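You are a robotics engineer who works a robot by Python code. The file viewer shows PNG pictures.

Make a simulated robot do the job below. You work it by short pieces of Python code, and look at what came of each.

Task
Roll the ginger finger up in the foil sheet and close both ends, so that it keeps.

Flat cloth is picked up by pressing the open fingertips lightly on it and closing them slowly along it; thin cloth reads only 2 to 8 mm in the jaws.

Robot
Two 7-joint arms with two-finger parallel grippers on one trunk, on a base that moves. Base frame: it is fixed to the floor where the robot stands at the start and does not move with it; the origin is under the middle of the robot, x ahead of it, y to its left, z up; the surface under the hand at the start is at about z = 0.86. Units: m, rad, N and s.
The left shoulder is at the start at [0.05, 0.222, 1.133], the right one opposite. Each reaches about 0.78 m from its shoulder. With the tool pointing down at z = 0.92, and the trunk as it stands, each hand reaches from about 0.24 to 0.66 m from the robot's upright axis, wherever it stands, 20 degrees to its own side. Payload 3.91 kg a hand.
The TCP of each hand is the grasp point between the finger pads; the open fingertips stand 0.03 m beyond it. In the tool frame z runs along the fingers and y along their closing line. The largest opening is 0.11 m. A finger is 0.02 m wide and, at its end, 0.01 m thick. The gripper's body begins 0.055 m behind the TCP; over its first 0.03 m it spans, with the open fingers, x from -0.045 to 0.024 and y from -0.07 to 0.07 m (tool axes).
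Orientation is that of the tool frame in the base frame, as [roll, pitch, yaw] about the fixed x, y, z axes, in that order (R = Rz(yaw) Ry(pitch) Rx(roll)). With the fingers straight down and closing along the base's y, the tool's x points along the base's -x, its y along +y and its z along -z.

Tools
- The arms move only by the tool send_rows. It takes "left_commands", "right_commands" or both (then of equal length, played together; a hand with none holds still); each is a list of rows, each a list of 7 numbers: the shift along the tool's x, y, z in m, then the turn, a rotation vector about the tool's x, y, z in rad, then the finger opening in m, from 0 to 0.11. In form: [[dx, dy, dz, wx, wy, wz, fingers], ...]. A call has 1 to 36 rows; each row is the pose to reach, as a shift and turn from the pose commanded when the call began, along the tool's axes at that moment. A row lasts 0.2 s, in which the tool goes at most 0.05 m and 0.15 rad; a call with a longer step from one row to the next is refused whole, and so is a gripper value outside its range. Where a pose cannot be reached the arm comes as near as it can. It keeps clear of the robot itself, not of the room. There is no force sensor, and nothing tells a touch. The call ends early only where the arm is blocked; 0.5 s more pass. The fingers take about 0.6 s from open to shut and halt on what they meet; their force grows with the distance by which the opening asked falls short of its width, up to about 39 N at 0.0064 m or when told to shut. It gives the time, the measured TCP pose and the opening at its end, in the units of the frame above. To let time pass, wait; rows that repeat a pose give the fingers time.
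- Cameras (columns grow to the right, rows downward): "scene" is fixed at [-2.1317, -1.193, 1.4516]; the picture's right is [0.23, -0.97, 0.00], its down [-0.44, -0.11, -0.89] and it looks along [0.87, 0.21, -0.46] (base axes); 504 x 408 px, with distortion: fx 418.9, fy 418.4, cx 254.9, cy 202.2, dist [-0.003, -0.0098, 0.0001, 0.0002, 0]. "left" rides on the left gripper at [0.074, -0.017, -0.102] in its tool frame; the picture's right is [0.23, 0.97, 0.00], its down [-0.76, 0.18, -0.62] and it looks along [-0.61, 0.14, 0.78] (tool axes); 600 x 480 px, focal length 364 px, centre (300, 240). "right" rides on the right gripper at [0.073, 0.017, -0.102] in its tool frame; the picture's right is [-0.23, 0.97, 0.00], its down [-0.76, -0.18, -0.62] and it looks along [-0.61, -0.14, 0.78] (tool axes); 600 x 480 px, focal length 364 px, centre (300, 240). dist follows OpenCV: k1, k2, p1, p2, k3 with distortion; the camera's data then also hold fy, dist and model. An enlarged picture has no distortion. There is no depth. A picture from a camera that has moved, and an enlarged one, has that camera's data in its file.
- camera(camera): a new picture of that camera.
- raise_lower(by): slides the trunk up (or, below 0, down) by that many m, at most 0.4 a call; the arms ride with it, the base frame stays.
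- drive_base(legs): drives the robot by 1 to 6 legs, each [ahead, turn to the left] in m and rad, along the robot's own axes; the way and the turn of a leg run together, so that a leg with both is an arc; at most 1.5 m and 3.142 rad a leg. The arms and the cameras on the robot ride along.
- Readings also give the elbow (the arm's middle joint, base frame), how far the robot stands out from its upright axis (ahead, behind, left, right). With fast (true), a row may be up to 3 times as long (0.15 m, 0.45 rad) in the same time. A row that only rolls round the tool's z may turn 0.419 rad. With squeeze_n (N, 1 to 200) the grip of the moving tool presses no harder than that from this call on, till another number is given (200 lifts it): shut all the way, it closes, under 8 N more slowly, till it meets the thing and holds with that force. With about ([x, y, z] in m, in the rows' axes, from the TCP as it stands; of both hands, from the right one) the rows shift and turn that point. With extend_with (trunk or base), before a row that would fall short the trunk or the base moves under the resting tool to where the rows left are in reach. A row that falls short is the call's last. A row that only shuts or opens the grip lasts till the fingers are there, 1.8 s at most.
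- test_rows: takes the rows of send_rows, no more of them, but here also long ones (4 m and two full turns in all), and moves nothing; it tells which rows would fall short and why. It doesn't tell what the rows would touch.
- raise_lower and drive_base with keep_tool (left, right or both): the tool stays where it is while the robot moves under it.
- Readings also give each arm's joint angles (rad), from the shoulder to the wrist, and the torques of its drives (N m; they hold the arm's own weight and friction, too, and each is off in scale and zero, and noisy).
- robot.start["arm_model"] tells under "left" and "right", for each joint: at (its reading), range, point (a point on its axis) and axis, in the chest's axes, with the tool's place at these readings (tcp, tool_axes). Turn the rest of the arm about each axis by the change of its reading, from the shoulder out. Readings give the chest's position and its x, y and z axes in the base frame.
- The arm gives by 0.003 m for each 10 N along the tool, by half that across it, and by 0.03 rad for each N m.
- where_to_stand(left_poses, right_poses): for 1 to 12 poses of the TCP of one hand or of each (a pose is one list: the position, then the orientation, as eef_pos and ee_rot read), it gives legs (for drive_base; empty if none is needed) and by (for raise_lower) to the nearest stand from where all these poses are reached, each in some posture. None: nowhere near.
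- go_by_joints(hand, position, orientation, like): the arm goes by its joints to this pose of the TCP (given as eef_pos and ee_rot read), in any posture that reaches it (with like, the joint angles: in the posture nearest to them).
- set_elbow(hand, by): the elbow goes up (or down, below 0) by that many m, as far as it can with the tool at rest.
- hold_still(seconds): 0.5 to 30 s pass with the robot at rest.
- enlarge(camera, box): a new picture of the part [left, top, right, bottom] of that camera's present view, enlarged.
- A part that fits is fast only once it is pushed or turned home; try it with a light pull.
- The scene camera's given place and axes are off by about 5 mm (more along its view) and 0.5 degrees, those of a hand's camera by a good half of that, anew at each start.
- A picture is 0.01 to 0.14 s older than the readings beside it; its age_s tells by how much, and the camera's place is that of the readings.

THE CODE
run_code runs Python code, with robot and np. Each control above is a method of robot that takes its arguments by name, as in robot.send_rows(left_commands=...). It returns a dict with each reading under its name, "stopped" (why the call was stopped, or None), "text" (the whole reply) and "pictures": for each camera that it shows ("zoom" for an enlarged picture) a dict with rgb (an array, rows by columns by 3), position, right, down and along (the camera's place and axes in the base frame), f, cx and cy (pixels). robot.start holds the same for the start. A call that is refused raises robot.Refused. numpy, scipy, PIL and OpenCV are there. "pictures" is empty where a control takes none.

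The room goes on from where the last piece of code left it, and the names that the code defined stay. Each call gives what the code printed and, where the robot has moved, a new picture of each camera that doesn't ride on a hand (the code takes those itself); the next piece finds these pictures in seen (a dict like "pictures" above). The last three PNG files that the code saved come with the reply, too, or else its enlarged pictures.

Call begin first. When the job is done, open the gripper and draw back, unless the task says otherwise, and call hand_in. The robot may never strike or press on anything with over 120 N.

Request:
begin()

```text
The code runs in /workdir/runs/start0.
clock: 0.0
left_eef_pos: [0.4022, -0.0118, 1.1485]
left_ee_rot: [-3.141, 0.0, 3.141]
left_width: 0.11
left_joint angles: [2.091, 0.176, -1.56, 1.417, 2.066, -1.742, 1.288]
left_joint torques: [12.74, 2.02, 5.11, -2.57, 0.0, 0.03, 0.05]
left_elbow: [0.3076, 0.2557, 1.2814]
right_eef_pos: [0.1594, -0.5526, 1.0968]
right_ee_rot: [-3.141, 0.0, 3.141]
right_width: 0.1102
right_joint angles: [1.857, 0.276, 1.173, 1.862, -1.934, -1.782, -2.234]
right_joint torques: [8.06, -2.33, -6.0, -1.77, 0.08, -0.04, -0.1]
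right_elbow: [0.3163, -0.3196, 1.218]
trunk travel left (down, up): [-0.375, 0.107]
robot x, y, heading: [0.0008, -0.0017, -0.004]
stands out: [0.448, 0.293, 0.311, 0.624]
chest position: [-0.001, -0.0003, 1.1328]
chest axes: [[1.0, 0.0, 0.0], [0.0, 1.0, 0.0], [0.0, 0.0, 1.0]]
at 0 s; pictures: scene
```

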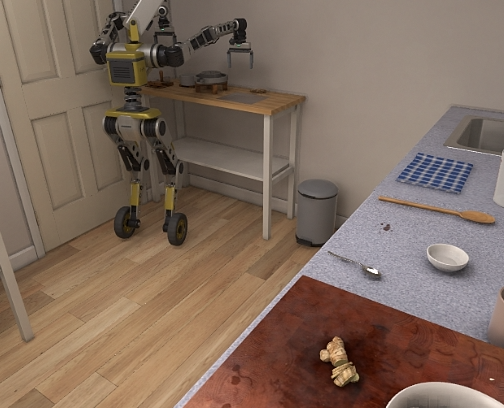

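```python
from PIL import Image
import json
def save(p,name):
    Image.fromarray(p['rgb']).save(name)
r=robot.enlarge(camera='scene',box=[140,50,310,140])
print(r['text']); 
save(r['pictures']['zoom'],'z.png')
for c in ['left','right']:
    r=robot.camera(camera=c); save(r['pictures'][c],c+'.png'); print({k:v for k,v in r['pictures'][c].items() if k!='rgb'})
print(robot.start.keys()); print(robot.start['arm_model'])
```

```text
2.96 times; it has an f, cx and cy of its own
{'position': array([ 0.3302, -0.0285,  1.2499]), 'right': array([-0.2275,  0.9738,  0.0014]), 'down': array([0.7616, 0.177 , 0.6234]), 'along': array([ 0.6068,  0.1428, -0.7819]), 'f': 364.2, 'cx': 300.0, 'cy': 240.0, 'age_s': 0.022}
{'position': array([ 0.0869, -0.5362,  1.1986]), 'right': array([2.267e-01, 9.740e-01, 8.000e-04]), 'down': array([ 0.7612, -0.1777,  0.6237]), 'along': array([ 0.6076, -0.1408, -0.7817]), 'f': 364.2, 'cx': 300.0, 'cy': 240.0, 'age_s': 0.019}
dict_keys(['stopped', 'text', 'clock', 'left_eef_pos', 'left_ee_rot', 'left_width', 'left_joint angles', 'left_joint torques', 'left_elbow', 'right_eef_pos', 'right_ee_rot', 'right_width', 'right_joint angles', 'right_joint torques', 'right_elbow', 'trunk travel left (down, up)', 'robot x, y, heading', 'stands out', 'chest position', 'chest axes', 'pictures', 'arm_model'])
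{'left': {'at': [2.09038, 0.17541, -1.56085, 1.41738, 2.06595, -1.74097, 1.2877], 'range': [[-1.15192, 2.96706], [-0.40143, 2.56563], [-2.56563, 2.56563], [0.03491, 2.51327], [-2.86234, 2.86234], [-2.00713, 2.00713], [-3.00197, 3.00197]], 'point': [[0.05, 0.1578, 0.0], [0.05, 0.2222, 0.0], [0.1263, 0.2378, 0.0437], [0.3073, 0.2545, 0.1474], [0.3491, 0.1737, 0.1724], [0.403, -0.0116, 0.2054], [0.403, -0.0116, 0.1504]], 'axis': [[0.0, -1.0, 0.0], [-0.4966, 0.0, 0.868], [-0.8547, -0.1745, -0.489], [0.4981, -0.0098, -0.8671], [-0.2753, 0.9464, -0.1689], [-0.9602, -0.2794, -0.0004], [-0.0003, -0.0006, 1.0]], 'slides': [False, False, False, False, False, False, False], 'tcp': [0.4031, -0.0115, 0.0154], 'tool_axes': [[-1.0, 0.0, -0.0003], [0.0, 1.0, 0.0006], [0.0003, 0.0006, -1.0]]}, 'right': {'at': [1.8572, 0.27646, 1.17269, 1.86227, -1.93295, -1.78198, -2.2335], 'range': [[-1.15192, 2.96706], [-0.40143, 2.56563], [-2.56563, 2.56563], [0.03491, 2.51327], [-2.86234, 2.86234], [-2.00713, 2.00713], [-3.00197, 3.00197]], 'point': [[0.05, -0.1578, 0.0], [0.05, -0.2222, 0.0], [0.1324, -0.2466, 0.0243], [0.3176, -0.3212, 0.0869], [0.2779, -0.4026, 0.1132], [0.1602, -0.5536, 0.1543], [0.1602, -0.5536, 0.0993]], 'axis': [[0.0, -1.0, 0.0], [0.2825, 0.0, -0.9593], [0.9229, -0.2729, 0.2718], [0.1589, -0.373, -0.9141], [-0.6011, -0.771, 0.2101], [-0.7887, 0.6148, -0.0003], [0.0, -0.0005, -1.0]], 'slides': [False, False, False, False, False, False, False], 'tcp': [0.1602, -0.5537, -0.0357], 'tool_axes': [[-1.0, -0.0005, 0.0], [-0.0005, 1.0, -0.0005], [0.0, -0.0005, -1.0]]}}
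at 0 s; pictures: z.png, left.png, right.png
```

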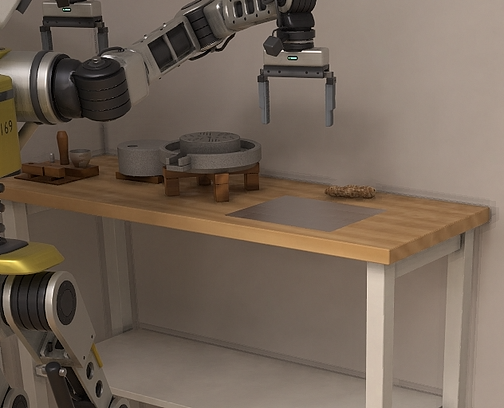

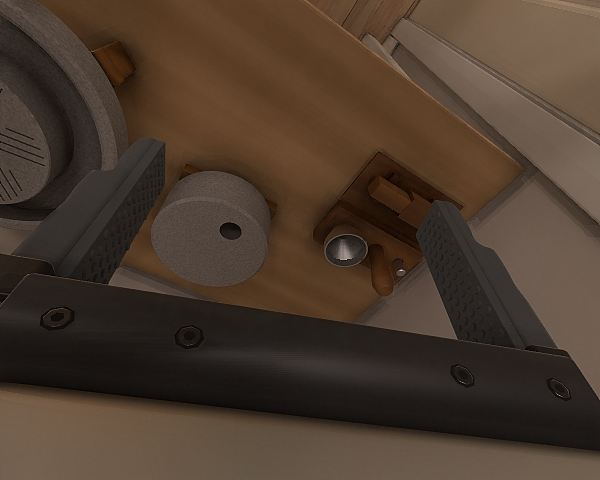

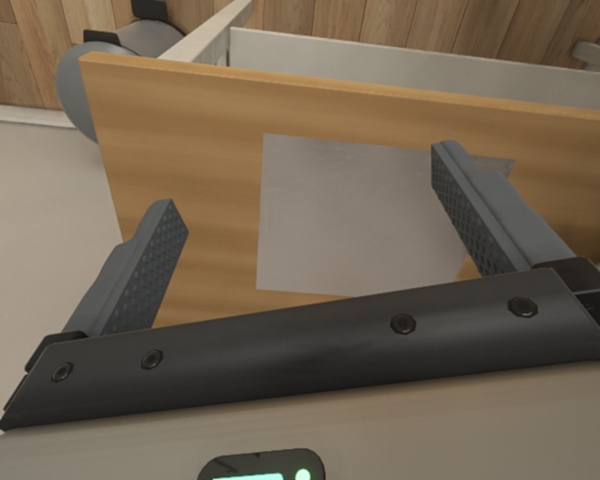

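```python
from scipy.spatial.transform import Rotation as Rot
import cv2
def ray(p,u,v):
    d=np.array(p['along'])+np.array(p['right'])*(u-p['cx'])/p['f']+np.array(p['down'])*(v-p['cy'])/p['f']
    return np.array(p['position']),d/np.linalg.norm(d)
def onz(p,u,v,z=0.86):
    o,d=ray(p,u,v); return o+d*(z-o[2])/d[2]
def proj(p,X):
    d=np.array(X)-p['position']; w=d@p['along']
    return np.array([p['cx']+p['f']*(d@p['right'])/w,p['cy']+p['f']*(d@p['down'])/w])
def tri(obs):
    A=np.zeros((3,3));b=np.zeros(3)
    for p,u,v in obs:
        o,d=ray(p,u,v);M=np.eye(3)-np.outer(d,d);A+=M;b+=M@o
    X=np.linalg.solve(A,b)
    return X,[np.round(proj(p,X)-[u,v],1) for p,u,v in obs]
np.set_printoptions(precision=4,suppress=True)
pr=r['pictures']['right']
for uv in [(263,133),(516,160),(256,290),(81,55),(600,118)]: print(onz(pr,*uv))
z=robot.enlarge(camera='scene',box=[205,80,285,120])['pictures']['zoom'];save(z,'z.png')
z2=robot.enlarge(camera='scene',box=[140,50,310,140])['pictures']['zoom']
for uv in [(225,215),(326,231),(384,209),(287,197),(326,192),(376,193)]: print(onz(z2,*uv))
```

```text
[ 0.2135 -0.602   0.86  ]
[ 0.2989 -0.3607  0.86  ]
[ 0.4199 -0.6738  0.86  ]
[ 0.113  -0.7322  0.86  ]
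[ 0.2714 -0.2896  0.86  ]
[ 0.2677 -0.3789  0.86  ]
[ 0.1877 -0.6099  0.86  ]
[ 0.3943 -0.6818  0.86  ]
[ 0.4551 -0.4569  0.86  ]
[ 0.5222 -0.5263  0.86  ]
[ 0.5378 -0.6344  0.86  ]
at 0 s; pictures: z.png
```

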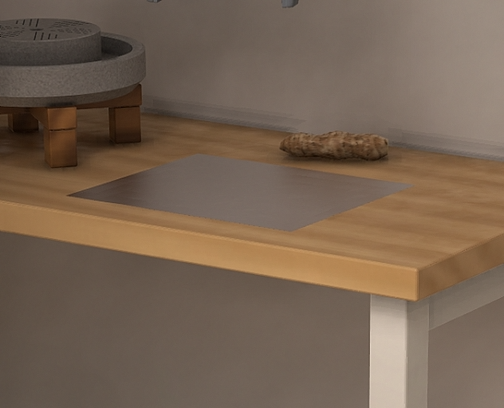

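```python
S={}
last=[robot.start]
def upd(r):
    last[0]=r
    return r
def meas(h,r=None):
    r=r or last[0]
    return np.array(r[h+'_eef_pos']),Rot.from_euler('xyz',r[h+'_ee_rot'])
CMD={}
GR={'left':0.11,'right':0.11}
def sync(h=None):
    for k in ([h] if h else ['left','right']): CMD[k]=meas(k)
sync()
def st(r=None):
    r=r or last[0]
    for h in ['left','right']:
        print(h,np.array(r[h+'_eef_pos']),np.array(r[h+'_ee_rot']),'w',r[h+'_width'],'err',np.array(r[h+'_eef_pos'])-CMD[h][0])
    print('stopped',r['stopped'],'t',r['clock'],'base',r['robot x, y, heading'],'chest',r['chest position'])
def mkrows(h,poses):
    p0,R0=CMD[h];rows=[]
    for p,R,g in poses:
        rows.append(list(R0.inv().apply(np.array(p)-p0))+list((R0.inv()*R).as_rotvec())+[float(g)])
    return rows
def play(L=None,R=None,**kw):
    n=len(L or R); i=0
    while i<n:
        a={}
        if L: a['left_commands']=mkrows('left',L[i:i+36])
        if R: a['right_commands']=mkrows('right',R[i:i+36])
        r=upd(robot.send_rows(**a,**kw))
        for h,P in (('left',L),('right',R)):
            if P:
                q=P[i:i+36][-1]; CMD[h]=(np.array(q[0],float),q[1]); GR[h]=q[2]
        if r['stopped']:
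            print('STOPPED',r['stopped']); print(r['text']); sync(); return r
        i+=36
    return r
def interp(a,b,n):
    (p0,R0,g0),(p1,R1,g1)=a,b
    rv=(R0.inv()*R1).as_rotvec()
    return [(np.array(p0)+(np.array(p1)-np.array(p0))*t,R0*Rot.from_rotvec(rv*t),g0+(g1-g0)*t) for t in np.arange(1,n+1)/n]
def cur(h): return (CMD[h][0].copy(),CMD[h][1],GR[h])
def nsteps(a,b,v,w): return max(1,int(np.ceil(np.linalg.norm(np.array(a[0])-b[0])/v)),int(np.ceil((a[1].inv()*b[1]).magnitude()/w)))
def fill(h,t):
    c=cur(h); t=list(t)+[None]*(3-len(t))
    return tuple(c[i] if t[i] is None else (np.array(t[i],float) if i==0 else t[i]) for i in range(3))
def go(L=None,R=None,v=0.035,w=0.12,n=1,**kw):
    T={h:fill(h,t) for h,t in (('left',L),('right',R)) if t is not None}
    n=max([n]+[nsteps(cur(h),t,v,w) for h,t in T.items()])
    P={h:interp(cur(h),t,n) for h,t in T.items()}
    return play(P.get('left'),P.get('right'),**kw)
def Rdown(yaw=0): return Rot.from_euler('z',yaw)*Rot.from_matrix(np.diag([-1.,1,-1]))
def cam(c,name=None,flip=True):
    p=robot.camera(camera=c)['pictures'][c]
    save(p,(name or c)+'.png'); return p
def zoom(c,box,name='z'):
    p=robot.enlarge(camera=c,box=[int(b) for b in box])['pictures']['zoom']; save(p,name+'.png'); return p
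r=go(R=([0.36,-0.52,1.13],Rdown(-0.34)));st()
p1=cam('right')
```

```text
left [ 0.4021 -0.0118  1.1485] [-3.141  0.     3.141] w 0.11 err [-0.0001  0.      0.    ]
right [ 0.3621 -0.5218  1.1296] [ 3.14  -0.008  2.801] w 0.1102 err [ 0.0021 -0.0018 -0.0004]
stopped None t 1.7 base [0.0008, -0.0017, -0.004] chest [-0.001, -0.0009, 1.1337]
at 2 s; pictures: scene, right.png
```

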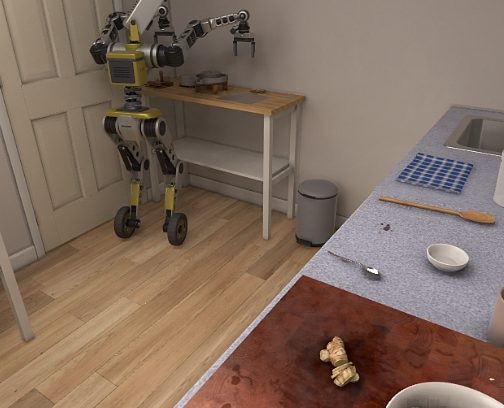

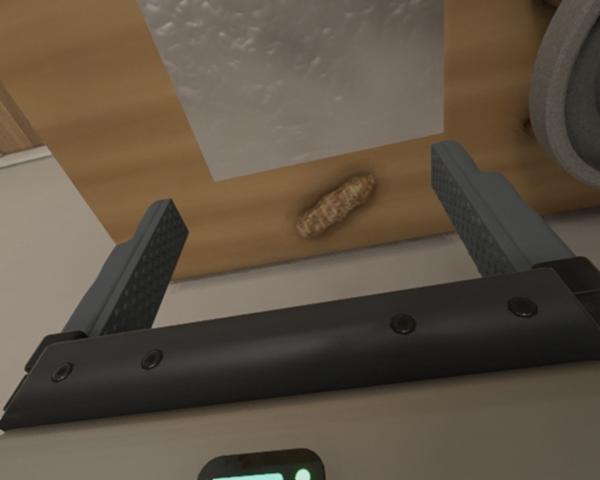

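```python
zg=zoom('right',[260,130,410,250],'z')
print(tri([(pr,256,290),(p1,215,181)]))
for uv in [(215,181),(444,132),(138,0),(444,0),(172,282),(455,233),(530,120)]: print(uv,onz(p1,*uv))
for uv in [(300,230),(374,178)]: print(uv,onz(p1,*uv,0.873))
r=go(R=([0.26,-0.47,1.15],Rdown(-0.34)));st()
p2=cam('right')
```

```text
(array([ 0.4206, -0.6744,  0.8596]), [array([-0.3,  0.2]), array([ 0.3, -0.3])])
(215, 181) [ 0.4206 -0.6746  0.86  ]
(444, 132) [ 0.5063 -0.4332  0.86  ]
(138, 0) [ 0.2517 -0.6144  0.86  ]
(444, 0) [ 0.3928 -0.3943  0.86  ]
(172, 282) [ 0.5119 -0.8343  0.86  ]
(455, 233) [ 0.6439 -0.4659  0.86  ]
(530, 120) [ 0.5417 -0.3543  0.86  ]
(300, 230) [ 0.5245 -0.625   0.873 ]
(374, 178) [ 0.5084 -0.5175  0.873 ]
left [ 0.4022 -0.0119  1.1485] [3.14  0.    3.141] w 0.11 err [ 0.     -0.0001  0.    ]
right [ 0.26   -0.4723  1.149 ] [3.141 0.001 2.805] w 0.1102 err [ 0.     -0.0023 -0.001 ]
stopped None t 3.0 base [0.0008, -0.0017, -0.004] chest [-0.0008, -0.0009, 1.1341]
at 3 s; pictures: scene, z.png, right.png
```

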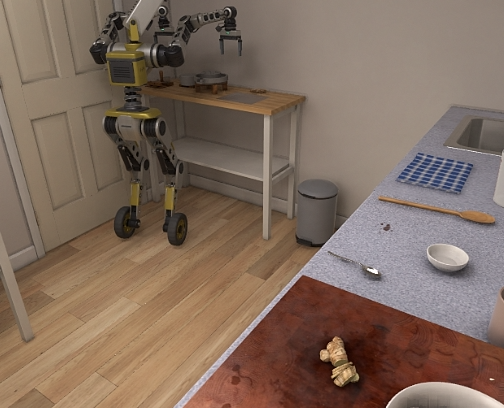

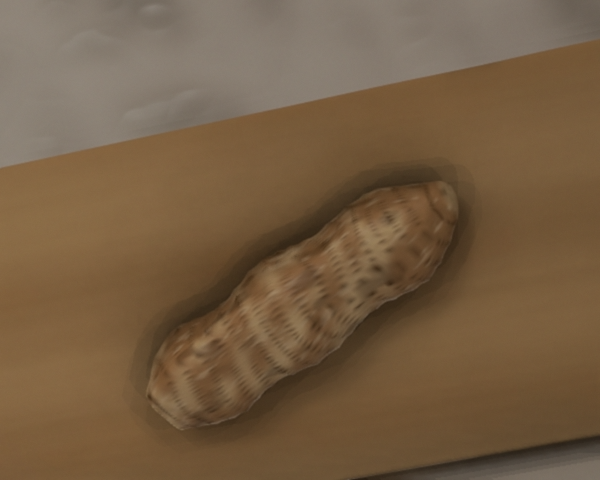

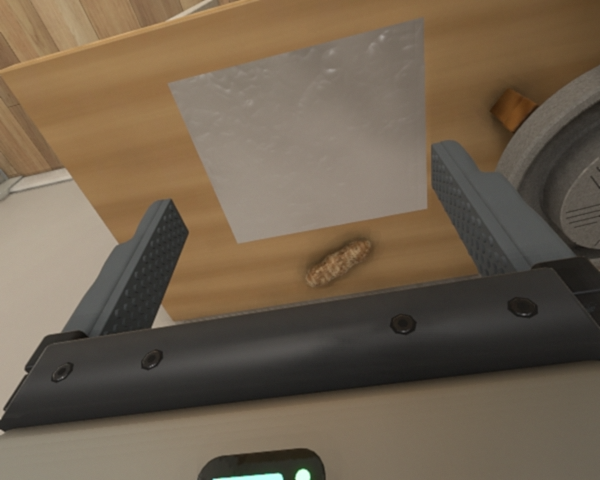

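```python
C=[onz(p2,*uv) for uv in [(168,83),(423,18),(427,209),(237,243)]]
print(np.array(C)); print([np.linalg.norm(C[i]-C[i-1]) for i in range(4)])
print(tri([(pr,263,133),(p2,168,83)]),tri([(pr,516,160),(p2,423,18)]),tri([(p1,444,132),(p2,427,209)]))
for uv in [(0,72),(240,0),(172,321),(492,113),(510,88),(497,170)]: print(uv,onz(p2,*uv))
for uv in [(163,415),(452,190),(250,272),(315,368),(360,198),(425,282),(170,330),(235,416)]: print(uv,onz(zg,*uv,0.874))
print(tri([(zg,305,305),(p2,338,263)]))
d=C[1]-C[0];print(np.arctan2(d[1],d[0])-np.pi/2)
```

```text
[[ 0.2152 -0.6008  0.86  ]
 [ 0.3007 -0.3606  0.86  ]
 [ 0.5058 -0.4324  0.86  ]
 [ 0.4184 -0.6738  0.86  ]]
[np.float64(0.21591780874229277), np.float64(0.254926350411553), np.float64(0.21735243445845293), np.float64(0.256722271763927)]
(array([ 0.2154, -0.603 ,  0.8549]), [array([-0., -0.]), array([-0., -0.])]) (array([ 0.301 , -0.3597,  0.8573]), [array([-0.5,  0.4]), array([ 0.3, -0.8])]) (array([ 0.5082, -0.4326,  0.8568]), [array([0.2, 0. ]), array([-0.2, -0.1])])
(0, 72) [ 0.117 -0.735  0.86 ]
(240, 0) [ 0.1988 -0.4944  0.86  ]
(172, 321) [ 0.4916 -0.8707  0.86  ]
(492, 113) [ 0.4247 -0.3297  0.86  ]
(510, 88) [ 0.4084 -0.3073  0.86  ]
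(497, 170) [ 0.4973 -0.3424  0.86  ]
(163, 415) [ 0.5293 -0.627   0.874 ]
(452, 190) [ 0.5066 -0.5181  0.874 ]
(250, 272) [ 0.4993 -0.5782  0.874 ]
(315, 368) [ 0.539  -0.5789  0.874 ]
(360, 198) [ 0.4952 -0.5405  0.874 ]
(425, 282) [ 0.5295 -0.5375  0.874 ]
(170, 330) [ 0.5038 -0.6082  0.874 ]
(235, 416) [ 0.5416 -0.6085  0.874 ]
(array([ 0.5257, -0.5738,  0.8608]), [array([-0.1,  0. ]), array([ 0., -0.])])
-0.34195326422010397
at 3 s; pictures: none, as the robot has not moved
```

```python
HEAD=-0.342
U=np.array([np.cos(HEAD),np.sin(HEAD),0]);V=np.array([-np.sin(HEAD),np.cos(HEAD),0]);Z=np.array([0,0,1.])
ps=seen['scene']
for n,uv in dict(door1=(46,252),door2=(112,220),door0=(5,272),whiteleg=(28,340),tableleg=(266,239),bin=(315,247),wheelL=(124,237),wheelR=(177,245),counter=(300,277)).items():
    X=onz(ps,*uv,0.0 if n!='counter' else 0.9);print(n,X,'u',round(X@U,3),'v',round(X@V,3))
print(last[0]['stands out'])
zoom('scene',[60,0,340,260])
```

```text
door1 [-0.329   0.5632  0.    ] u -0.499 v 0.42
door2 [0.1268 0.3782 0.    ] u -0.007 v 0.399
door0 [-0.5614  0.6562  0.    ] u -0.749 v 0.43
whiteleg [-0.9793  0.1623  0.    ] u -0.977 v -0.176
tableleg [ 0.1336 -0.726   0.    ] u 0.369 v -0.639
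bin [ 0.113  -1.0456  0.    ] u 0.457 v -0.947
wheelL [-0.0584  0.1829  0.    ] u -0.116 v 0.153
wheelR [-0.0672 -0.1921  0.    ] u 0.001 v -0.204
counter [-1.4032 -1.1183  0.9   ] u -0.947 v -1.524
[0.448, 0.293, 0.311, 0.541]
at 3 s; pictures: z.png
```

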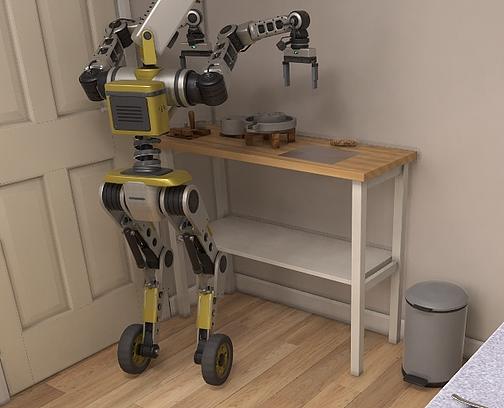

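```python
r=upd(robot.drive_base(legs=[[-0.3,0],[0,-1.908],[0.275,0],[0,1.571]]));sync();st()
b=r['robot x, y, heading'];B=np.array([b[0],b[1],0]);print(B@U,B@V,b[2])
```

```text
left [ 0.0045 -0.3893  1.148 ] [ 3.14  -0.001  2.837] w 0.11 err [0. 0. 0.]
right [-0.2718 -0.7851  1.149 ] [-3.141 -0.002  2.498] w 0.1102 err [0. 0. 0.]
stopped None t 14.9 base [-0.3748, -0.2577, -0.306] chest [-0.3772, -0.2577, 1.1342]
-0.2666684129975675 -0.3684729128570494 -0.306
at 15 s; pictures: scene
```

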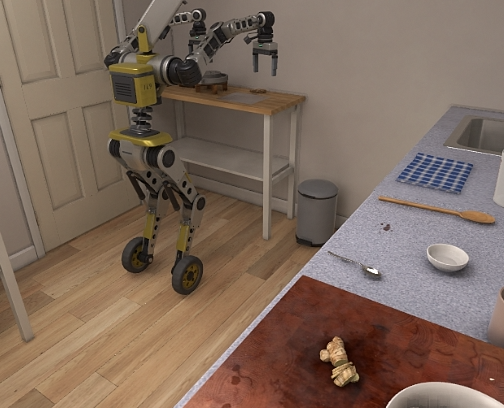

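```python
r=upd(robot.drive_base(legs=[[0,-0.036],[0.19,0]]));sync();st()
b=r['robot x, y, heading'];B=np.array([b[0],b[1],0]);print(B@U,B@V,b[2])
O=0.356*U-0.366*V+0.858*Z
RT=Rot.from_euler('z',HEAD)
def W(u,v=None,z=None):
    a=np.array([u,v,z] if v is not None else u,float); return O+RT.apply(a)
def T(X): return RT.inv().apply(np.array(X)-O)
def RD(yaw=0,pitch=0,roll=0):
    # tool down, closing along v at yaw 0; pitch>0 makes fingers point forward (+u); roll>0 makes fingers point to +v
    return RT*Rot.from_euler('x',roll)*Rot.from_euler('y',-pitch)*Rdown(yaw)
def ont(p,u,v,h=0): return T(onz(p,u,v,O[2]+h))
def st(r=None):
    r=r or last[0]
    for h in ['left','right']:
        p,R=meas(h,r)
        print(h,T(p),'w',r[h+'_width'],'err',T(p)-T(CMD[h][0]),'rot',RT.inv().apply((R*CMD[h][1].inv()).as_rotvec()).round(3),'q',np.round(r[h+'_joint angles'],2))
    print('stopped',r['stopped'],'t',r['clock'],'chest',T(r['chest position']))
r=go(L=(W(0.0,0.12,0.22),RD()),R=(W(0.0,-0.12,0.22),RD()));st()
pl=cam('left');pr=cam('right')
print([T(c) for c in C])
```

```text
left [ 0.1773 -0.4636  1.1471] [-3.14   0.     2.803] w 0.11 err [0. 0. 0.]
right [-0.1103 -0.8502  1.1493] [-3.141 -0.003  2.466] w 0.1102 err [0. 0. 0.]
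stopped None t 17.1 base [-0.1988, -0.3224, -0.338] chest [-0.1996, -0.3189, 1.1332]
-0.07916274701159907 -0.3704004042729672 -0.338
left [-0.0218  0.0336  0.2671] w 0.11 err [-0.0218 -0.0864  0.0471] rot [-0.002 -0.     0.003] q [ 2.04  0.32 -1.58  1.53  2.02 -1.72  1.24]
right [-0.1243 -0.3762  0.2721] w 0.1102 err [-0.1243 -0.2562  0.0521] rot [ 0.004  0.001 -0.243] q [ 1.76 -0.42  1.09  1.98 -1.98 -2.   -1.45]
stopped None t 18.4 chest [-0.4366 -0.0021  0.2754]
[array([ 0.0482, -0.1278,  0.002 ]), array([0.0482, 0.1271, 0.002 ]), array([0.2656, 0.1283, 0.002 ]), array([ 0.2641, -0.1285,  0.002 ])]
at 18 s; pictures: scene, left.png, right.png
```

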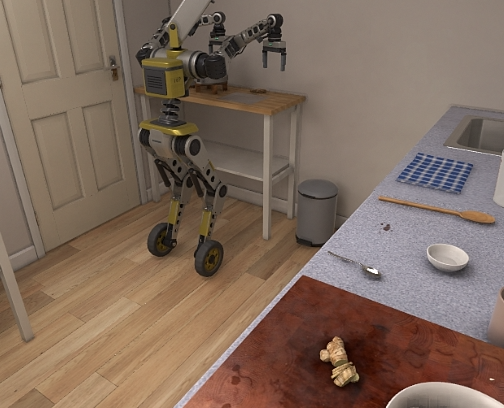

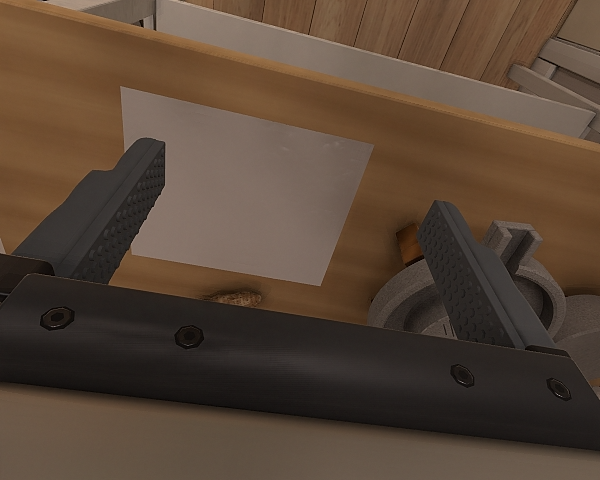

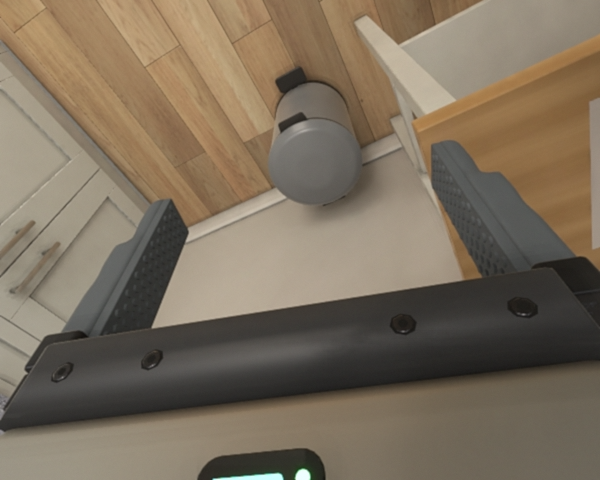

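```python
print(r['text'])
from scipy.optimize import least_squares
AM=robot.start['arm_model']
def fk(h,q,full=False):
    m=AM[h];Rm=np.eye(3);t=np.zeros(3);pts=[]
    for i in range(7):
        p=np.array(m['point'][i]);a=np.array(m['axis'][i]);a=a/np.linalg.norm(a)
        pts.append(Rm@p+t)
        Ri=Rot.from_rotvec(a*(q[i]-m['at'][i])).as_matrix()
        t=Rm@(p-Ri@p)+t;Rm=Rm@Ri
    P=Rm@np.array(m['tcp'])+t;Rr=Rm@np.array(m['tool_axes']).T
    return (P,Rr,pts) if full else (P,Rr)
def chest():
    return np.array(last[0]['chest position']),np.array(last[0]['chest axes']).T
for h in ['left','right']:
    c,A=chest();P,Rr=fk(h,last[0][h+'_joint angles']);print(c+A@P-meas(h)[0],(Rot.from_matrix(A@Rr)*meas(h)[1].inv()).as_rotvec())
def ik(h,p,R,q0,wq=0.003,dz=0):
    c,A=chest();c=c+[0,0,dz];pc=A.T@(p-c);Rc=A.T@R.as_matrix();rg=np.array(AM[h]['range']);q0=np.clip(q0,rg[:,0]+.051,rg[:,1]-.051)
    def f(q):
        P,Rr=fk(h,q);return np.r_[(P-pc)*5,Rot.from_matrix(Rr@Rc.T).as_rotvec(),wq*(q-q0)]
    s=least_squares(f,q0,bounds=(rg[:,0]+.05,rg[:,1]-.05));return s.x,np.linalg.norm(s.fun[:6])
def iks(h,p,R,n=25,dz=0):
    rg=np.array(AM[h]['range']);out=[];rs=np.random.RandomState(0);c,A=chest()
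    for i in range(n):
        q,e=ik(h,p,R,rs.uniform(rg[:,0],rg[:,1]),dz=dz)
        if e<0.01:
            mg=np.minimum(q-rg[:,0],rg[:,1]-q).min();el=T(c+[0,0,dz]+A@fk(h,q,True)[2][3]);out.append((mg,q,el))
    out.sort(key=lambda x:-x[0])
    for o in out[:10]:print(round(o[0],2),o[1].round(2),o[2].round(2))
    return out
iks('right',W(0.0,-0.12,0.22),RD());print();iks('right',W(0.1,-0.05,0.03),RD());
```

```text
clock: 18.4
left_eef_pos: [0.2034, -0.4252, 1.1251]
left_ee_rot: [-3.14, 0.0, 2.803]
left_width: 0.11
left_joint angles: [2.042, 0.319, -1.583, 1.534, 2.016, -1.719, 1.244]
left_joint torques: [12.53, 0.53, 4.95, -2.41, -0.04, -0.04, 0.1]
left_elbow: [0.1897, -0.1411, 1.2652]
right_eef_pos: [-0.0306, -0.7769, 1.1301]
right_ee_rot: [3.138, -0.001, 2.557]
right_width: 0.1102
right_joint angles: [1.756, -0.417, 1.087, 1.977, -1.979, -2.0, -1.447]
right_joint torques: [11.62, 0.56, -5.09, -2.06, 0.09, -0.15, -0.15]
right_elbow: [0.0683, -0.5398, 1.1938]
right hand out of reach, approached as far as the arm can: row 4 (row 4: joint 2, 6 at its end (1 is at the shoulder); short by 0.025 m and 0.017 rad)
left joints allow a turn about the tool's z of: [4.189, -2.269]
right joints allow a turn about the tool's z of: [4.363, -1.396]
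trunk travel left (down, up): [-0.376, 0.106]
robot x, y, heading: [-0.1983, -0.3226, -0.338]
stands out: [0.46, 0.293, 0.354, 0.447]
chest position: [-0.1994, -0.3197, 1.1334]
chest axes: [[0.9436, -0.331, 0.0002], [0.331, 0.9436, 0.0], [-0.0002, 0.0001, 1.0]]
[ 0.0001 -0.0001  0.0002] [ 0.0018 -0.0009 -0.0007]
[-0.0011 -0.0008  0.0004] [-0.0016 -0.      0.0023]
0.46 [ 2.12  0.55 -1.85  1.68 -1.11  1.55 -2.08] [-0.16 -0.36  0.41]
0.25 [ 1.86  0.57 -1.51  1.68 -1.3   1.76 -2.  ] [-0.14 -0.37  0.35]
0.05 [ 2.56  0.26 -2.52  1.68 -0.57  1.16 -2.44] [-0.21 -0.29  0.51]
0.05 [ 1.63  0.53 -1.21  1.68  1.67 -1.96  1.18] [-0.12 -0.36  0.3 ]
0.05 [ 1.63  0.53 -1.21  1.68 -1.47  1.96 -1.96] [-0.12 -0.36  0.3 ]
0.05 [ 1.63  0.53 -1.21  1.68  1.67 -1.96  1.18] [-0.12 -0.36  0.3 ]

0.41 [ 1.77  0.11 -2.16  1.11 -1.11  1.18 -2.29] [-0.09 -0.24  0.32]
0.33 [ 1.28  0.18 -1.25  1.11 -1.94  1.67 -2.27] [-0.1  -0.26  0.2 ]
0.26 [ 1.21  0.15 -1.1   1.11  1.06 -1.75  0.83] [-0.1  -0.25  0.18]
0.07 [ 1.01 -0.01 -0.68  1.11 -2.54  1.94 -2.49] [-0.12 -0.21  0.13]
0.06 [ 1.01 -0.02 -0.65  1.11  0.58 -1.95  0.64] [-0.13 -0.21  0.13]
0.05 [ 1.   -0.03 -0.62  1.11  0.54 -1.96  0.62] [-0.13 -0.2   0.13]
0.05 [ 1.92 -0.03 -2.52  1.11 -0.7   1.   -2.44] [-0.1  -0.2   0.36]
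0.05 [ 1.   -0.03 -0.62  1.11  0.54 -1.96  0.62] [-0.13 -0.2   0.13]
0.05 [ 1.   -0.03 -0.62  1.11  0.54 -1.96  0.62] [-0.13 -0.2   0.13]
at 18 s; pictures: none, as the robot has not moved
```

```python
def play(L=None,R=None,**kw):
    n=len(L or R); i=0
    while i<n:
        a={}
        if L: a['left_commands']=mkrows('left',L[i:i+36])
        if R: a['right_commands']=mkrows('right',R[i:i+36])
        r=upd(robot.send_rows(**a,**kw))
        for h,P in (('left',L),('right',R)):
            if P:
                q=P[i:i+36][-1]; CMD[h]=(np.array(q[0],float),q[1]); GR[h]=q[2]
        bad=[l for l in r['text'].split('\n') if 'out of reach' in l or 'short' in l or 'blocked' in l]
        if r['stopped'] or bad:
            print('STOPPED',r['stopped'],bad); sync(); st(); raise RuntimeError('move fell short')
        i+=36
    return r
def gj(h,p,R,like=None):
    kw={} if like is None else {'like':[float(x) for x in like]}
    r=upd(robot.go_by_joints(hand=h,position=[float(x) for x in p],orientation=[float(x) for x in R.as_euler('xyz')],**kw));sync(h);return r
sync()
go(L=(W(0.0,0.14,0.24),RD()))
try:
    r=gj('right',W(-0.02,-0.2,0.24),RD(),[2.1,0.55,-1.8,1.68,2.0,-1.6,1.06]);print(r['text'])
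except robot.Refused as e: print(e)
st()
```

```text
it found no way there; nothing moved
left [-0.0017  0.1401  0.2403] w 0.11 err [-0.0017  0.0001  0.0003] rot [-0.002 -0.     0.001] q [ 1.99  0.62 -1.62  1.67  1.93 -1.73  1.06]
right [-0.1247 -0.3777  0.2721] w 0.1102 err [-0.0004 -0.0015  0.    ] rot [ 0.002 -0.    -0.   ] q [ 1.76 -0.41  1.09  1.98 -1.98 -2.   -1.45]
stopped None t 19.7 chest [-0.4364 -0.0022  0.2759]
at 20 s; pictures: scene
```

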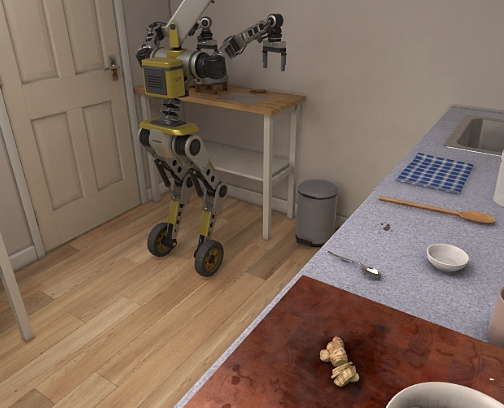

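```python
def fkw(h,q):
    c,A=chest();P,Rr,pts=fk(h,q,True);return c+A@P,Rot.from_matrix(A@Rr),[c+A@x for x in pts]
q0=np.array(last[0]['right_joint angles'])
way=[q0,np.array([1.6,0.3,1.0,1.0,-1.5,-1.3,-1.0]),np.array([1.6,0.6,0.0,0.6,0,-1.2,0]),np.array([1.7,0.6,-1.0,0.9,1.2,-1.4,0.6]),np.array([2.0,0.55,-1.7,1.5,1.9,-1.6,1.0])]
for a,b in zip(way[:-1],way[1:]):
    for t in [0.33,0.67,1]:
        q=a+(b-a)*t;P,Rr,pts=fkw('right',q);print(q.round(2),T(P).round(2),'elbow',T(pts[3]).round(2),'wrist',T(pts[5]).round(2))
```

```text
[ 1.7  -0.18  1.06  1.65 -1.82 -1.77 -1.3 ] [-0.08 -0.49  0.29] elbow [-0.09 -0.19  0.33] wrist [-0.07 -0.44  0.47]
[ 1.65  0.06  1.03  1.32 -1.66 -1.53 -1.15] [-0.03 -0.61  0.3 ] elbow [-0.09 -0.26  0.31] wrist [-0.03 -0.5   0.46]
[ 1.6  0.3  1.   1.  -1.5 -1.3 -1. ] [ 0.   -0.7   0.29] elbow [-0.11 -0.33  0.29] wrist [-0.   -0.56  0.42]
[ 1.6   0.4   0.67  0.87 -1.   -1.27 -0.67] [ 0.08 -0.69  0.36] elbow [-0.12 -0.35  0.3 ] wrist [ 0.02 -0.55  0.47]
[ 1.6   0.5   0.33  0.73 -0.49 -1.23 -0.33] [ 0.15 -0.65  0.38] elbow [-0.13 -0.37  0.3 ] wrist [ 0.04 -0.53  0.48]
[ 1.6  0.6  0.   0.6  0.  -1.2  0. ] [ 0.19 -0.62  0.35] elbow [-0.14 -0.39  0.3 ] wrist [ 0.06 -0.53  0.45]
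[ 1.63  0.6  -0.33  0.7   0.4  -1.27  0.2 ] [ 0.23 -0.53  0.38] elbow [-0.14 -0.39  0.31] wrist [ 0.08 -0.47  0.48]
[ 1.67  0.6  -0.67  0.8   0.8  -1.33  0.4 ] [ 0.25 -0.41  0.38] elbow [-0.13 -0.38  0.32] wrist [ 0.09 -0.4   0.49]
[ 1.7  0.6 -1.   0.9  1.2 -1.4  0.6] [ 0.24 -0.31  0.33] elbow [-0.13 -0.38  0.32] wrist [ 0.11 -0.34  0.47]
[ 1.8   0.58 -1.23  1.1   1.43 -1.47  0.73] [ 0.19 -0.22  0.32] elbow [-0.13 -0.37  0.34] wrist [ 0.09 -0.26  0.48]
[ 1.9   0.57 -1.47  1.3   1.67 -1.53  0.87] [ 0.13 -0.15  0.29] elbow [-0.14 -0.37  0.36] wrist [ 0.07 -0.19  0.46]
[ 2.    0.55 -1.7   1.5   1.9  -1.6   1.  ] [ 0.05 -0.13  0.24] elbow [-0.14 -0.36  0.38] wrist [ 0.04 -0.14  0.43]
at 20 s; pictures: none, as the robot has not moved
```

```python
way[-1]=np.array([2.0,0.65,-1.65,1.5,1.85,-1.6,1.0])
for q in way[1:]:
    P,Rr,_=fkw('right',q)
    try:
        r=gj('right',P,Rr,q);print(np.round(r['right_joint angles'],2),r['stopped'])
    except robot.Refused as e: print(e);break
st()
```

```text
[ 1.68  0.26  1.13  0.99 -1.66 -1.22 -0.99] None
[ 1.62  0.59  0.01  0.58 -0.03 -1.19 -0.  ] None
[ 1.67  0.58 -0.94  0.9   1.15 -1.42  0.59] None
[ 1.95  0.65 -1.57  1.5   1.8  -1.64  1.01] None
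left [-0.0012  0.1398  0.2408] w 0.11 err [-0.0012 -0.0002  0.0008] rot [-0.002 -0.     0.003] q [ 2.02  0.61 -1.64  1.65  1.95 -1.73  1.06]
right [ 0.065  -0.1661  0.2502] w 0.1102 err [0. 0. 0.] rot [0. 0. 0.] q [ 1.95  0.65 -1.57  1.5   1.8  -1.64  1.01]
stopped None t 28.7 chest [-0.4349 -0.0021  0.2687]
at 29 s; pictures: scene
```

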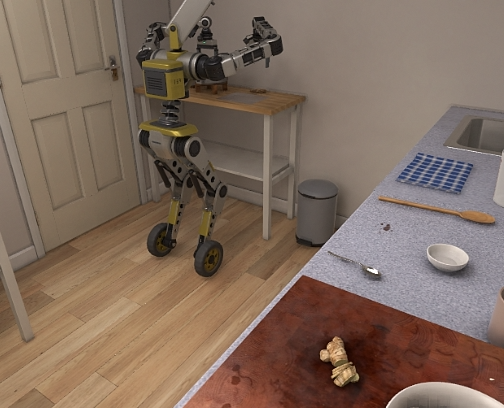

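```python
go(L=(W(0.0,0.10,0.16),RD()),R=(W(0.0,-0.10,0.16),RD()));st()
pl=cam('left');pr=cam('right')
go(R=(W(0.08,-0.2,0.06),RD(),0.02))
for z in [0.04,0.036,0.034,0.032,0.031,0.030,0.029,0.028,0.027]:
    r=go(R=(W(0.08,-0.2,z),),n=2)
    p=T(meas('right')[0]);print(z,p,round(p[2]-z,4),r['right_joint torques'])
    if p[2]-z>0.0022: break
cam('right','r2')
go(R=(W(0.08,-0.2,0.08),));st()
```

```text
left [-0.0009  0.0991  0.1597] w 0.11 err [-0.0009 -0.0009 -0.0003] rot [ 0.002  0.003 -0.003] q [ 1.89  0.53 -1.71  1.71  1.85 -1.56  1.16]
right [-0.0021 -0.1024  0.1588] w 0.1102 err [-0.0021 -0.0024 -0.0012] rot [-0.002  0.004  0.002] q [ 1.86  0.54 -1.67  1.72  1.82 -1.59  1.18]
stopped None t 30.1 chest [-0.4354 -0.0034  0.2662]
0.04 [ 0.0816 -0.2022  0.0384] -0.0016 [14.78, 0.54, 4.99, 0.02, 0.14, -0.07, -0.08]
0.036 [ 0.0798 -0.2007  0.0346] -0.0014 [14.31, -0.42, 4.87, 0.01, 0.06, -0.05, -0.05]
0.034 [ 0.0803 -0.2006  0.034 ] 0.0 [14.38, -0.41, 4.77, -0.4, 0.06, -0.02, -0.07]
0.032 [ 0.0798 -0.2004  0.0333] 0.0013 [12.92, -0.52, 4.41, -0.53, -0.03, 0.15, -0.09]
0.031 [ 0.0799 -0.2003  0.0332] 0.0022 [12.75, -0.91, 4.33, -0.64, -0.02, 0.38, -0.12]
left [-0.0009  0.0993  0.1599] w 0.11 err [-0.0009 -0.0007 -0.0001] rot [ 0.003  0.001 -0.001] q [ 1.89  0.53 -1.72  1.72  1.85 -1.55  1.16]
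right [ 0.0819 -0.2019  0.0793] w 0.0197 err [ 0.0019 -0.0019 -0.0007] rot [-0.007  0.005  0.002] q [ 1.67  0.65 -1.73  1.43  1.66 -1.49  0.77]
stopped None t 36.0 chest [-0.4359 -0.0007  0.2681]
at 36 s; pictures: scene, left.png, right.png, r2.png
```

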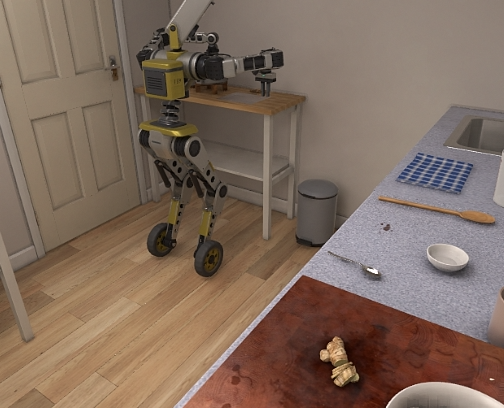

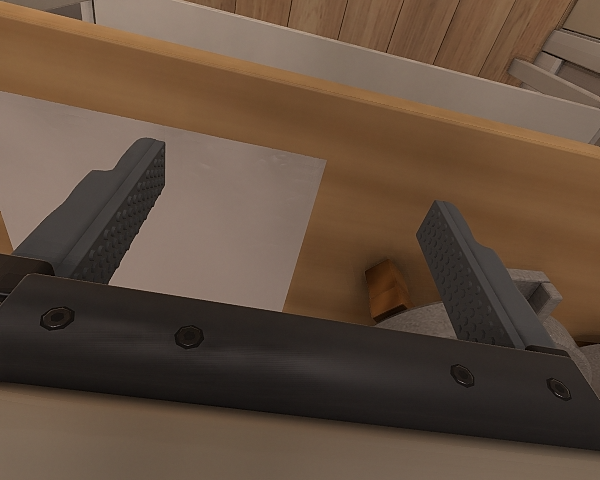

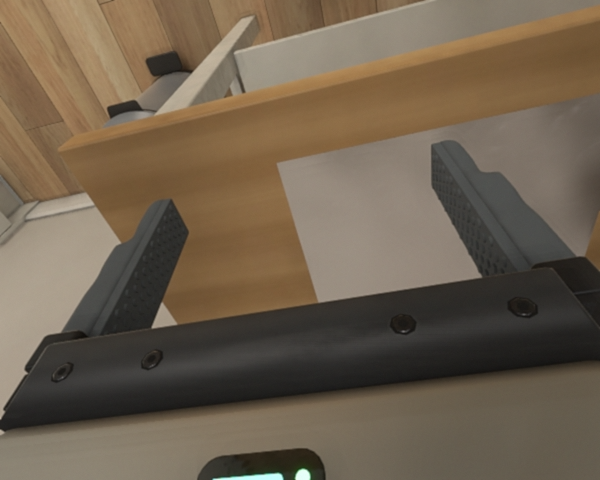

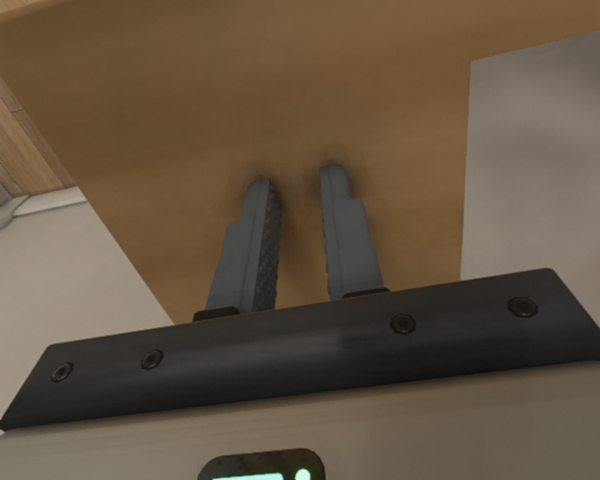

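```python
O=O+np.array([0,0,0.003])
for uv in [(58,152),(300,92),(600,22),(276,163),(600,95)]:print('R',uv,ont(pr,*uv))
for uv in [(0,45),(300,103),(600,160),(326,160),(0,91)]:print('L',uv,ont(pl,*uv))
def topview(p,u0=-0.08,u1=0.32,v0=-0.25,v1=0.25,h=0,s=2000):
    us=np.arange(u1,u0,-1/s);vs=np.arange(v1,v0,-1/s);uu,vv=np.meshgrid(us,vs,indexing='ij')
    X=O+RT.apply(np.c_[uu.ravel(),vv.ravel(),np.full(uu.size,h)]);d=X-p['position'];w=d@p['along']
    mx=(p['cx']+p['f']*(d@p['right'])/w-0.5).reshape(uu.shape).astype('f');my=(p['cy']+p['f']*(d@p['down'])/w-0.5).reshape(uu.shape).astype('f')
    im=cv2.remap(p['rgb'],mx,my,cv2.INTER_CUBIC)
    im=np.ascontiguousarray(im)
    for u in np.arange(np.ceil(u0/0.05)*0.05,u1,0.05):
        y=int((u1-u)*s);cv2.putText(im,'%.2f'%u,(0,y-2),0,0.4,(255,255,0),1)
        for v in np.arange(np.ceil(v0/0.05)*0.05,v1,0.05):
            x=int((v1-v)*s);cv2.drawMarker(im,(x,y),(0,255,255),cv2.MARKER_CROSS,7,1)
    for v in np.arange(np.ceil(v0/0.05)*0.05,v1,0.05):cv2.putText(im,'%.2f'%v,(int((v1-v)*s)+2,12),0,0.4,(255,255,0),1)
    return im
Image.fromarray(np.vstack([topview(pl,u1=0.12),topview(pr,u1=0.12)])).save('top.png')
```

```text
R (58, 152) [ 0.0001 -0.2899  0.    ]
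R (300, 92) [-0.0014 -0.1008  0.    ]
R (600, 22) [-0.0004  0.0873  0.    ]
R (276, 163) [ 0.0461 -0.1309  0.    ]
R (600, 95) [0.0468 0.099  0.    ]
L (0, 45) [ 0.015  -0.0924  0.    ]
L (300, 103) [0.0075 0.1021 0.    ]
L (600, 160) [-0.0024  0.3387  0.    ]
L (326, 160) [0.0453 0.1315 0.    ]
L (0, 91) [ 0.0459 -0.1001  0.    ]
at 36 s; pictures: top.png
```

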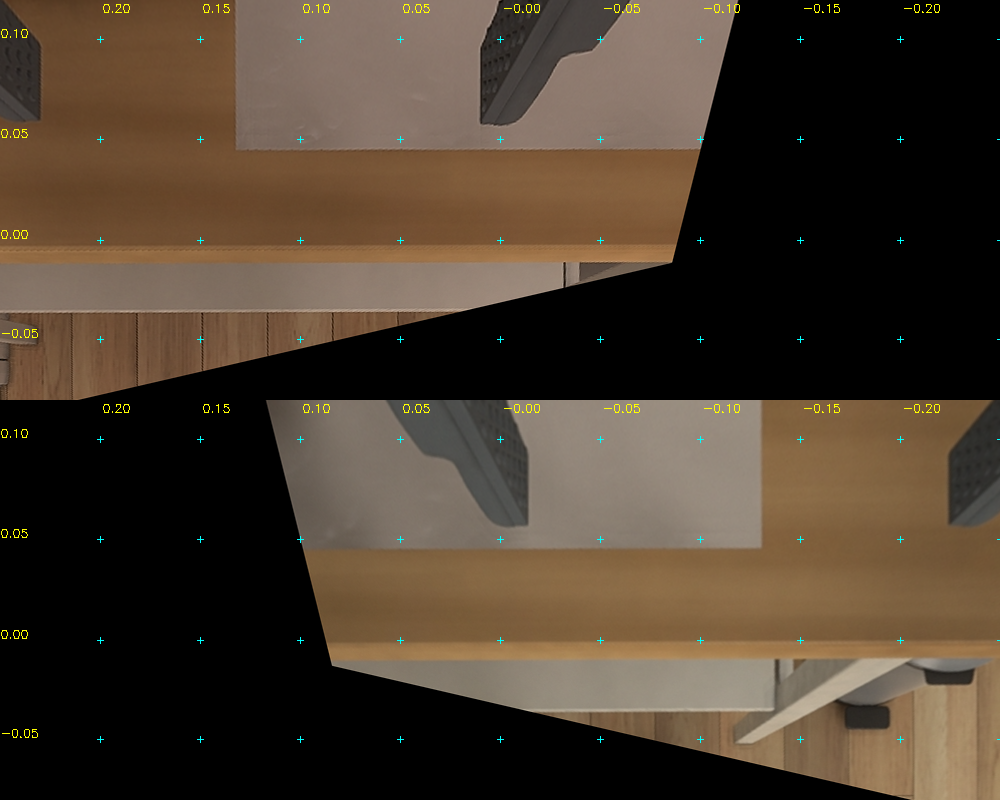

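```python
go(L=(W(0.0,0.24,0.18),RD()))
go(R=(W(0.12,0,0.07),RD(),0.09))
go(R=(W(0.12,0,0.038),),v=0.015)
for z in [0.034,0.032,0.031,0.030,0.029]:
    r=go(R=(W(0.12,0,z),),n=2)
    p=T(meas('right')[0]);print(z,p,round(p[2]-z,4),r['right_joint torques'])
    if p[2]-z>0.001: break
a=cam('right','a')
go(R=(W(0.09,0,z),),v=0.005);st()
b=cam('right','b')
Image.fromarray(np.vstack([topview(a,u1=0.16,u0=-0.04),topview(b,u1=0.16,u0=-0.04)])).save('top.png')
```

```text
0.034 [0.1203 0.     0.0339] -0.0001 [16.35, -0.18, 3.09, -0.19, 0.07, -0.02, -0.05]
0.032 [0.1196 0.     0.0307] -0.0013 [16.32, -0.38, 3.16, -0.63, 0.07, -0.01, -0.13]
0.031 [ 0.1203 -0.0002  0.0308] -0.0002 [15.33, 0.7, 3.05, -0.17, 0.04, -0.03, -0.12]
0.03 [ 0.1202 -0.0002  0.0307] 0.0007 [14.88, -0.25, 2.76, -0.7, -0.06, -0.05, -0.04]
0.029 [ 0.1202 -0.0002  0.0306] 0.0016 [14.34, 0.27, 2.4, -0.14, 0.04, -0.04, -0.06]
left [0.0005 0.2393 0.1808] w 0.11 err [ 0.0005 -0.0007  0.0008] rot [-0.001  0.002 -0.004] q [ 1.93  0.91 -1.71  1.78  1.82 -1.67  0.86]
right [0.0897 0.0008 0.0295] w 0.0897 err [-0.0003  0.0008  0.0005] rot [-0.001  0.002  0.   ] q [ 1.55  0.07 -1.73  1.04  1.64 -1.43  0.97]
stopped None t 44.9 chest [-0.4365 -0.0014  0.2688]
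at 45 s; pictures: scene, a.png, b.png, top.png
```

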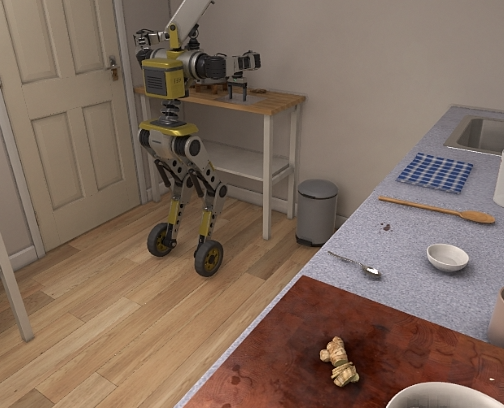

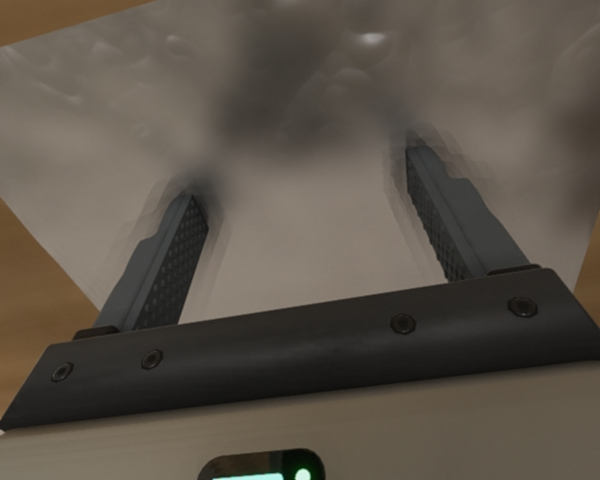

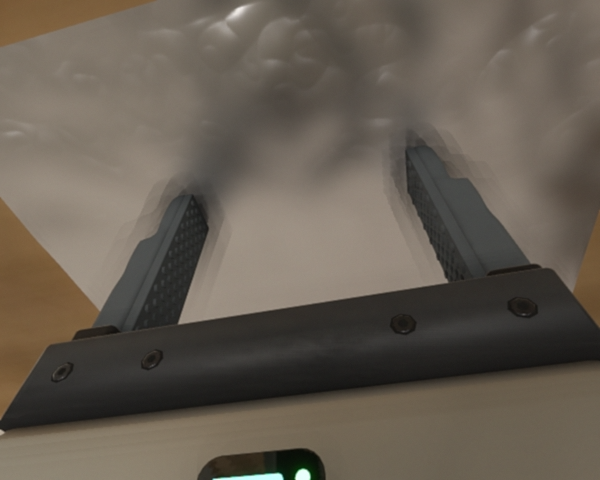

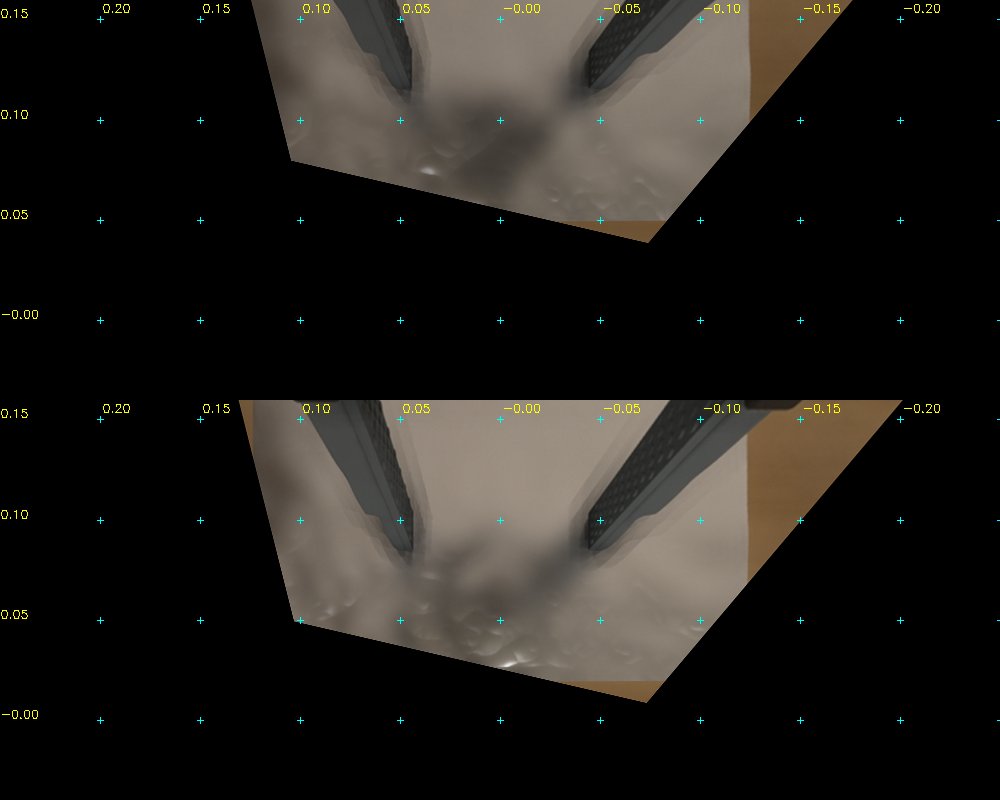

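```python
go(R=(W(0.045,0,0.0292),),v=0.005);st()
go(R=(W(0.045,0,0.06),),v=0.01)
go(R=(W(-0.04,0,0.17),None,0.11))
a=cam('right','a')
go(R=(W(0.20,-0.03,0.15),RD(np.pi/2,0.3)));st()
b=cam('right','b')
Image.fromarray(topview(a,u1=0.16,u0=-0.06)).save('top.png')
```

```text
left [0.0006 0.2394 0.1808] w 0.11 err [ 0.0006 -0.0006  0.0008] rot [ 0.004 -0.    -0.003] q [ 1.94  0.9  -1.71  1.77  1.83 -1.68  0.86]
right [0.0446 0.0002 0.0285] w 0.0897 err [-0.0004  0.0002 -0.0007] rot [-0.001  0.003  0.002] q [ 1.6   0.16 -1.77  1.32  1.65 -1.4   1.15]
stopped None t 47.1 chest [-0.4358 -0.0019  0.2652]
left [0.0008 0.2393 0.1807] w 0.11 err [ 0.0008 -0.0007  0.0007] rot [ 0.002  0.002 -0.004] q [ 1.94  0.91 -1.71  1.77  1.82 -1.68  0.86]
right [ 0.1997 -0.0295  0.1471] w 0.1102 err [-0.0003  0.0005 -0.0029] rot [-0.004  0.01   0.007] q [ 1.71 -0.03 -1.63  0.64  1.52 -1.42 -0.89]
stopped None t 52.8 chest [-0.4372 -0.0022  0.2662]
at 53 s; pictures: scene, a.png, b.png, top.png
```

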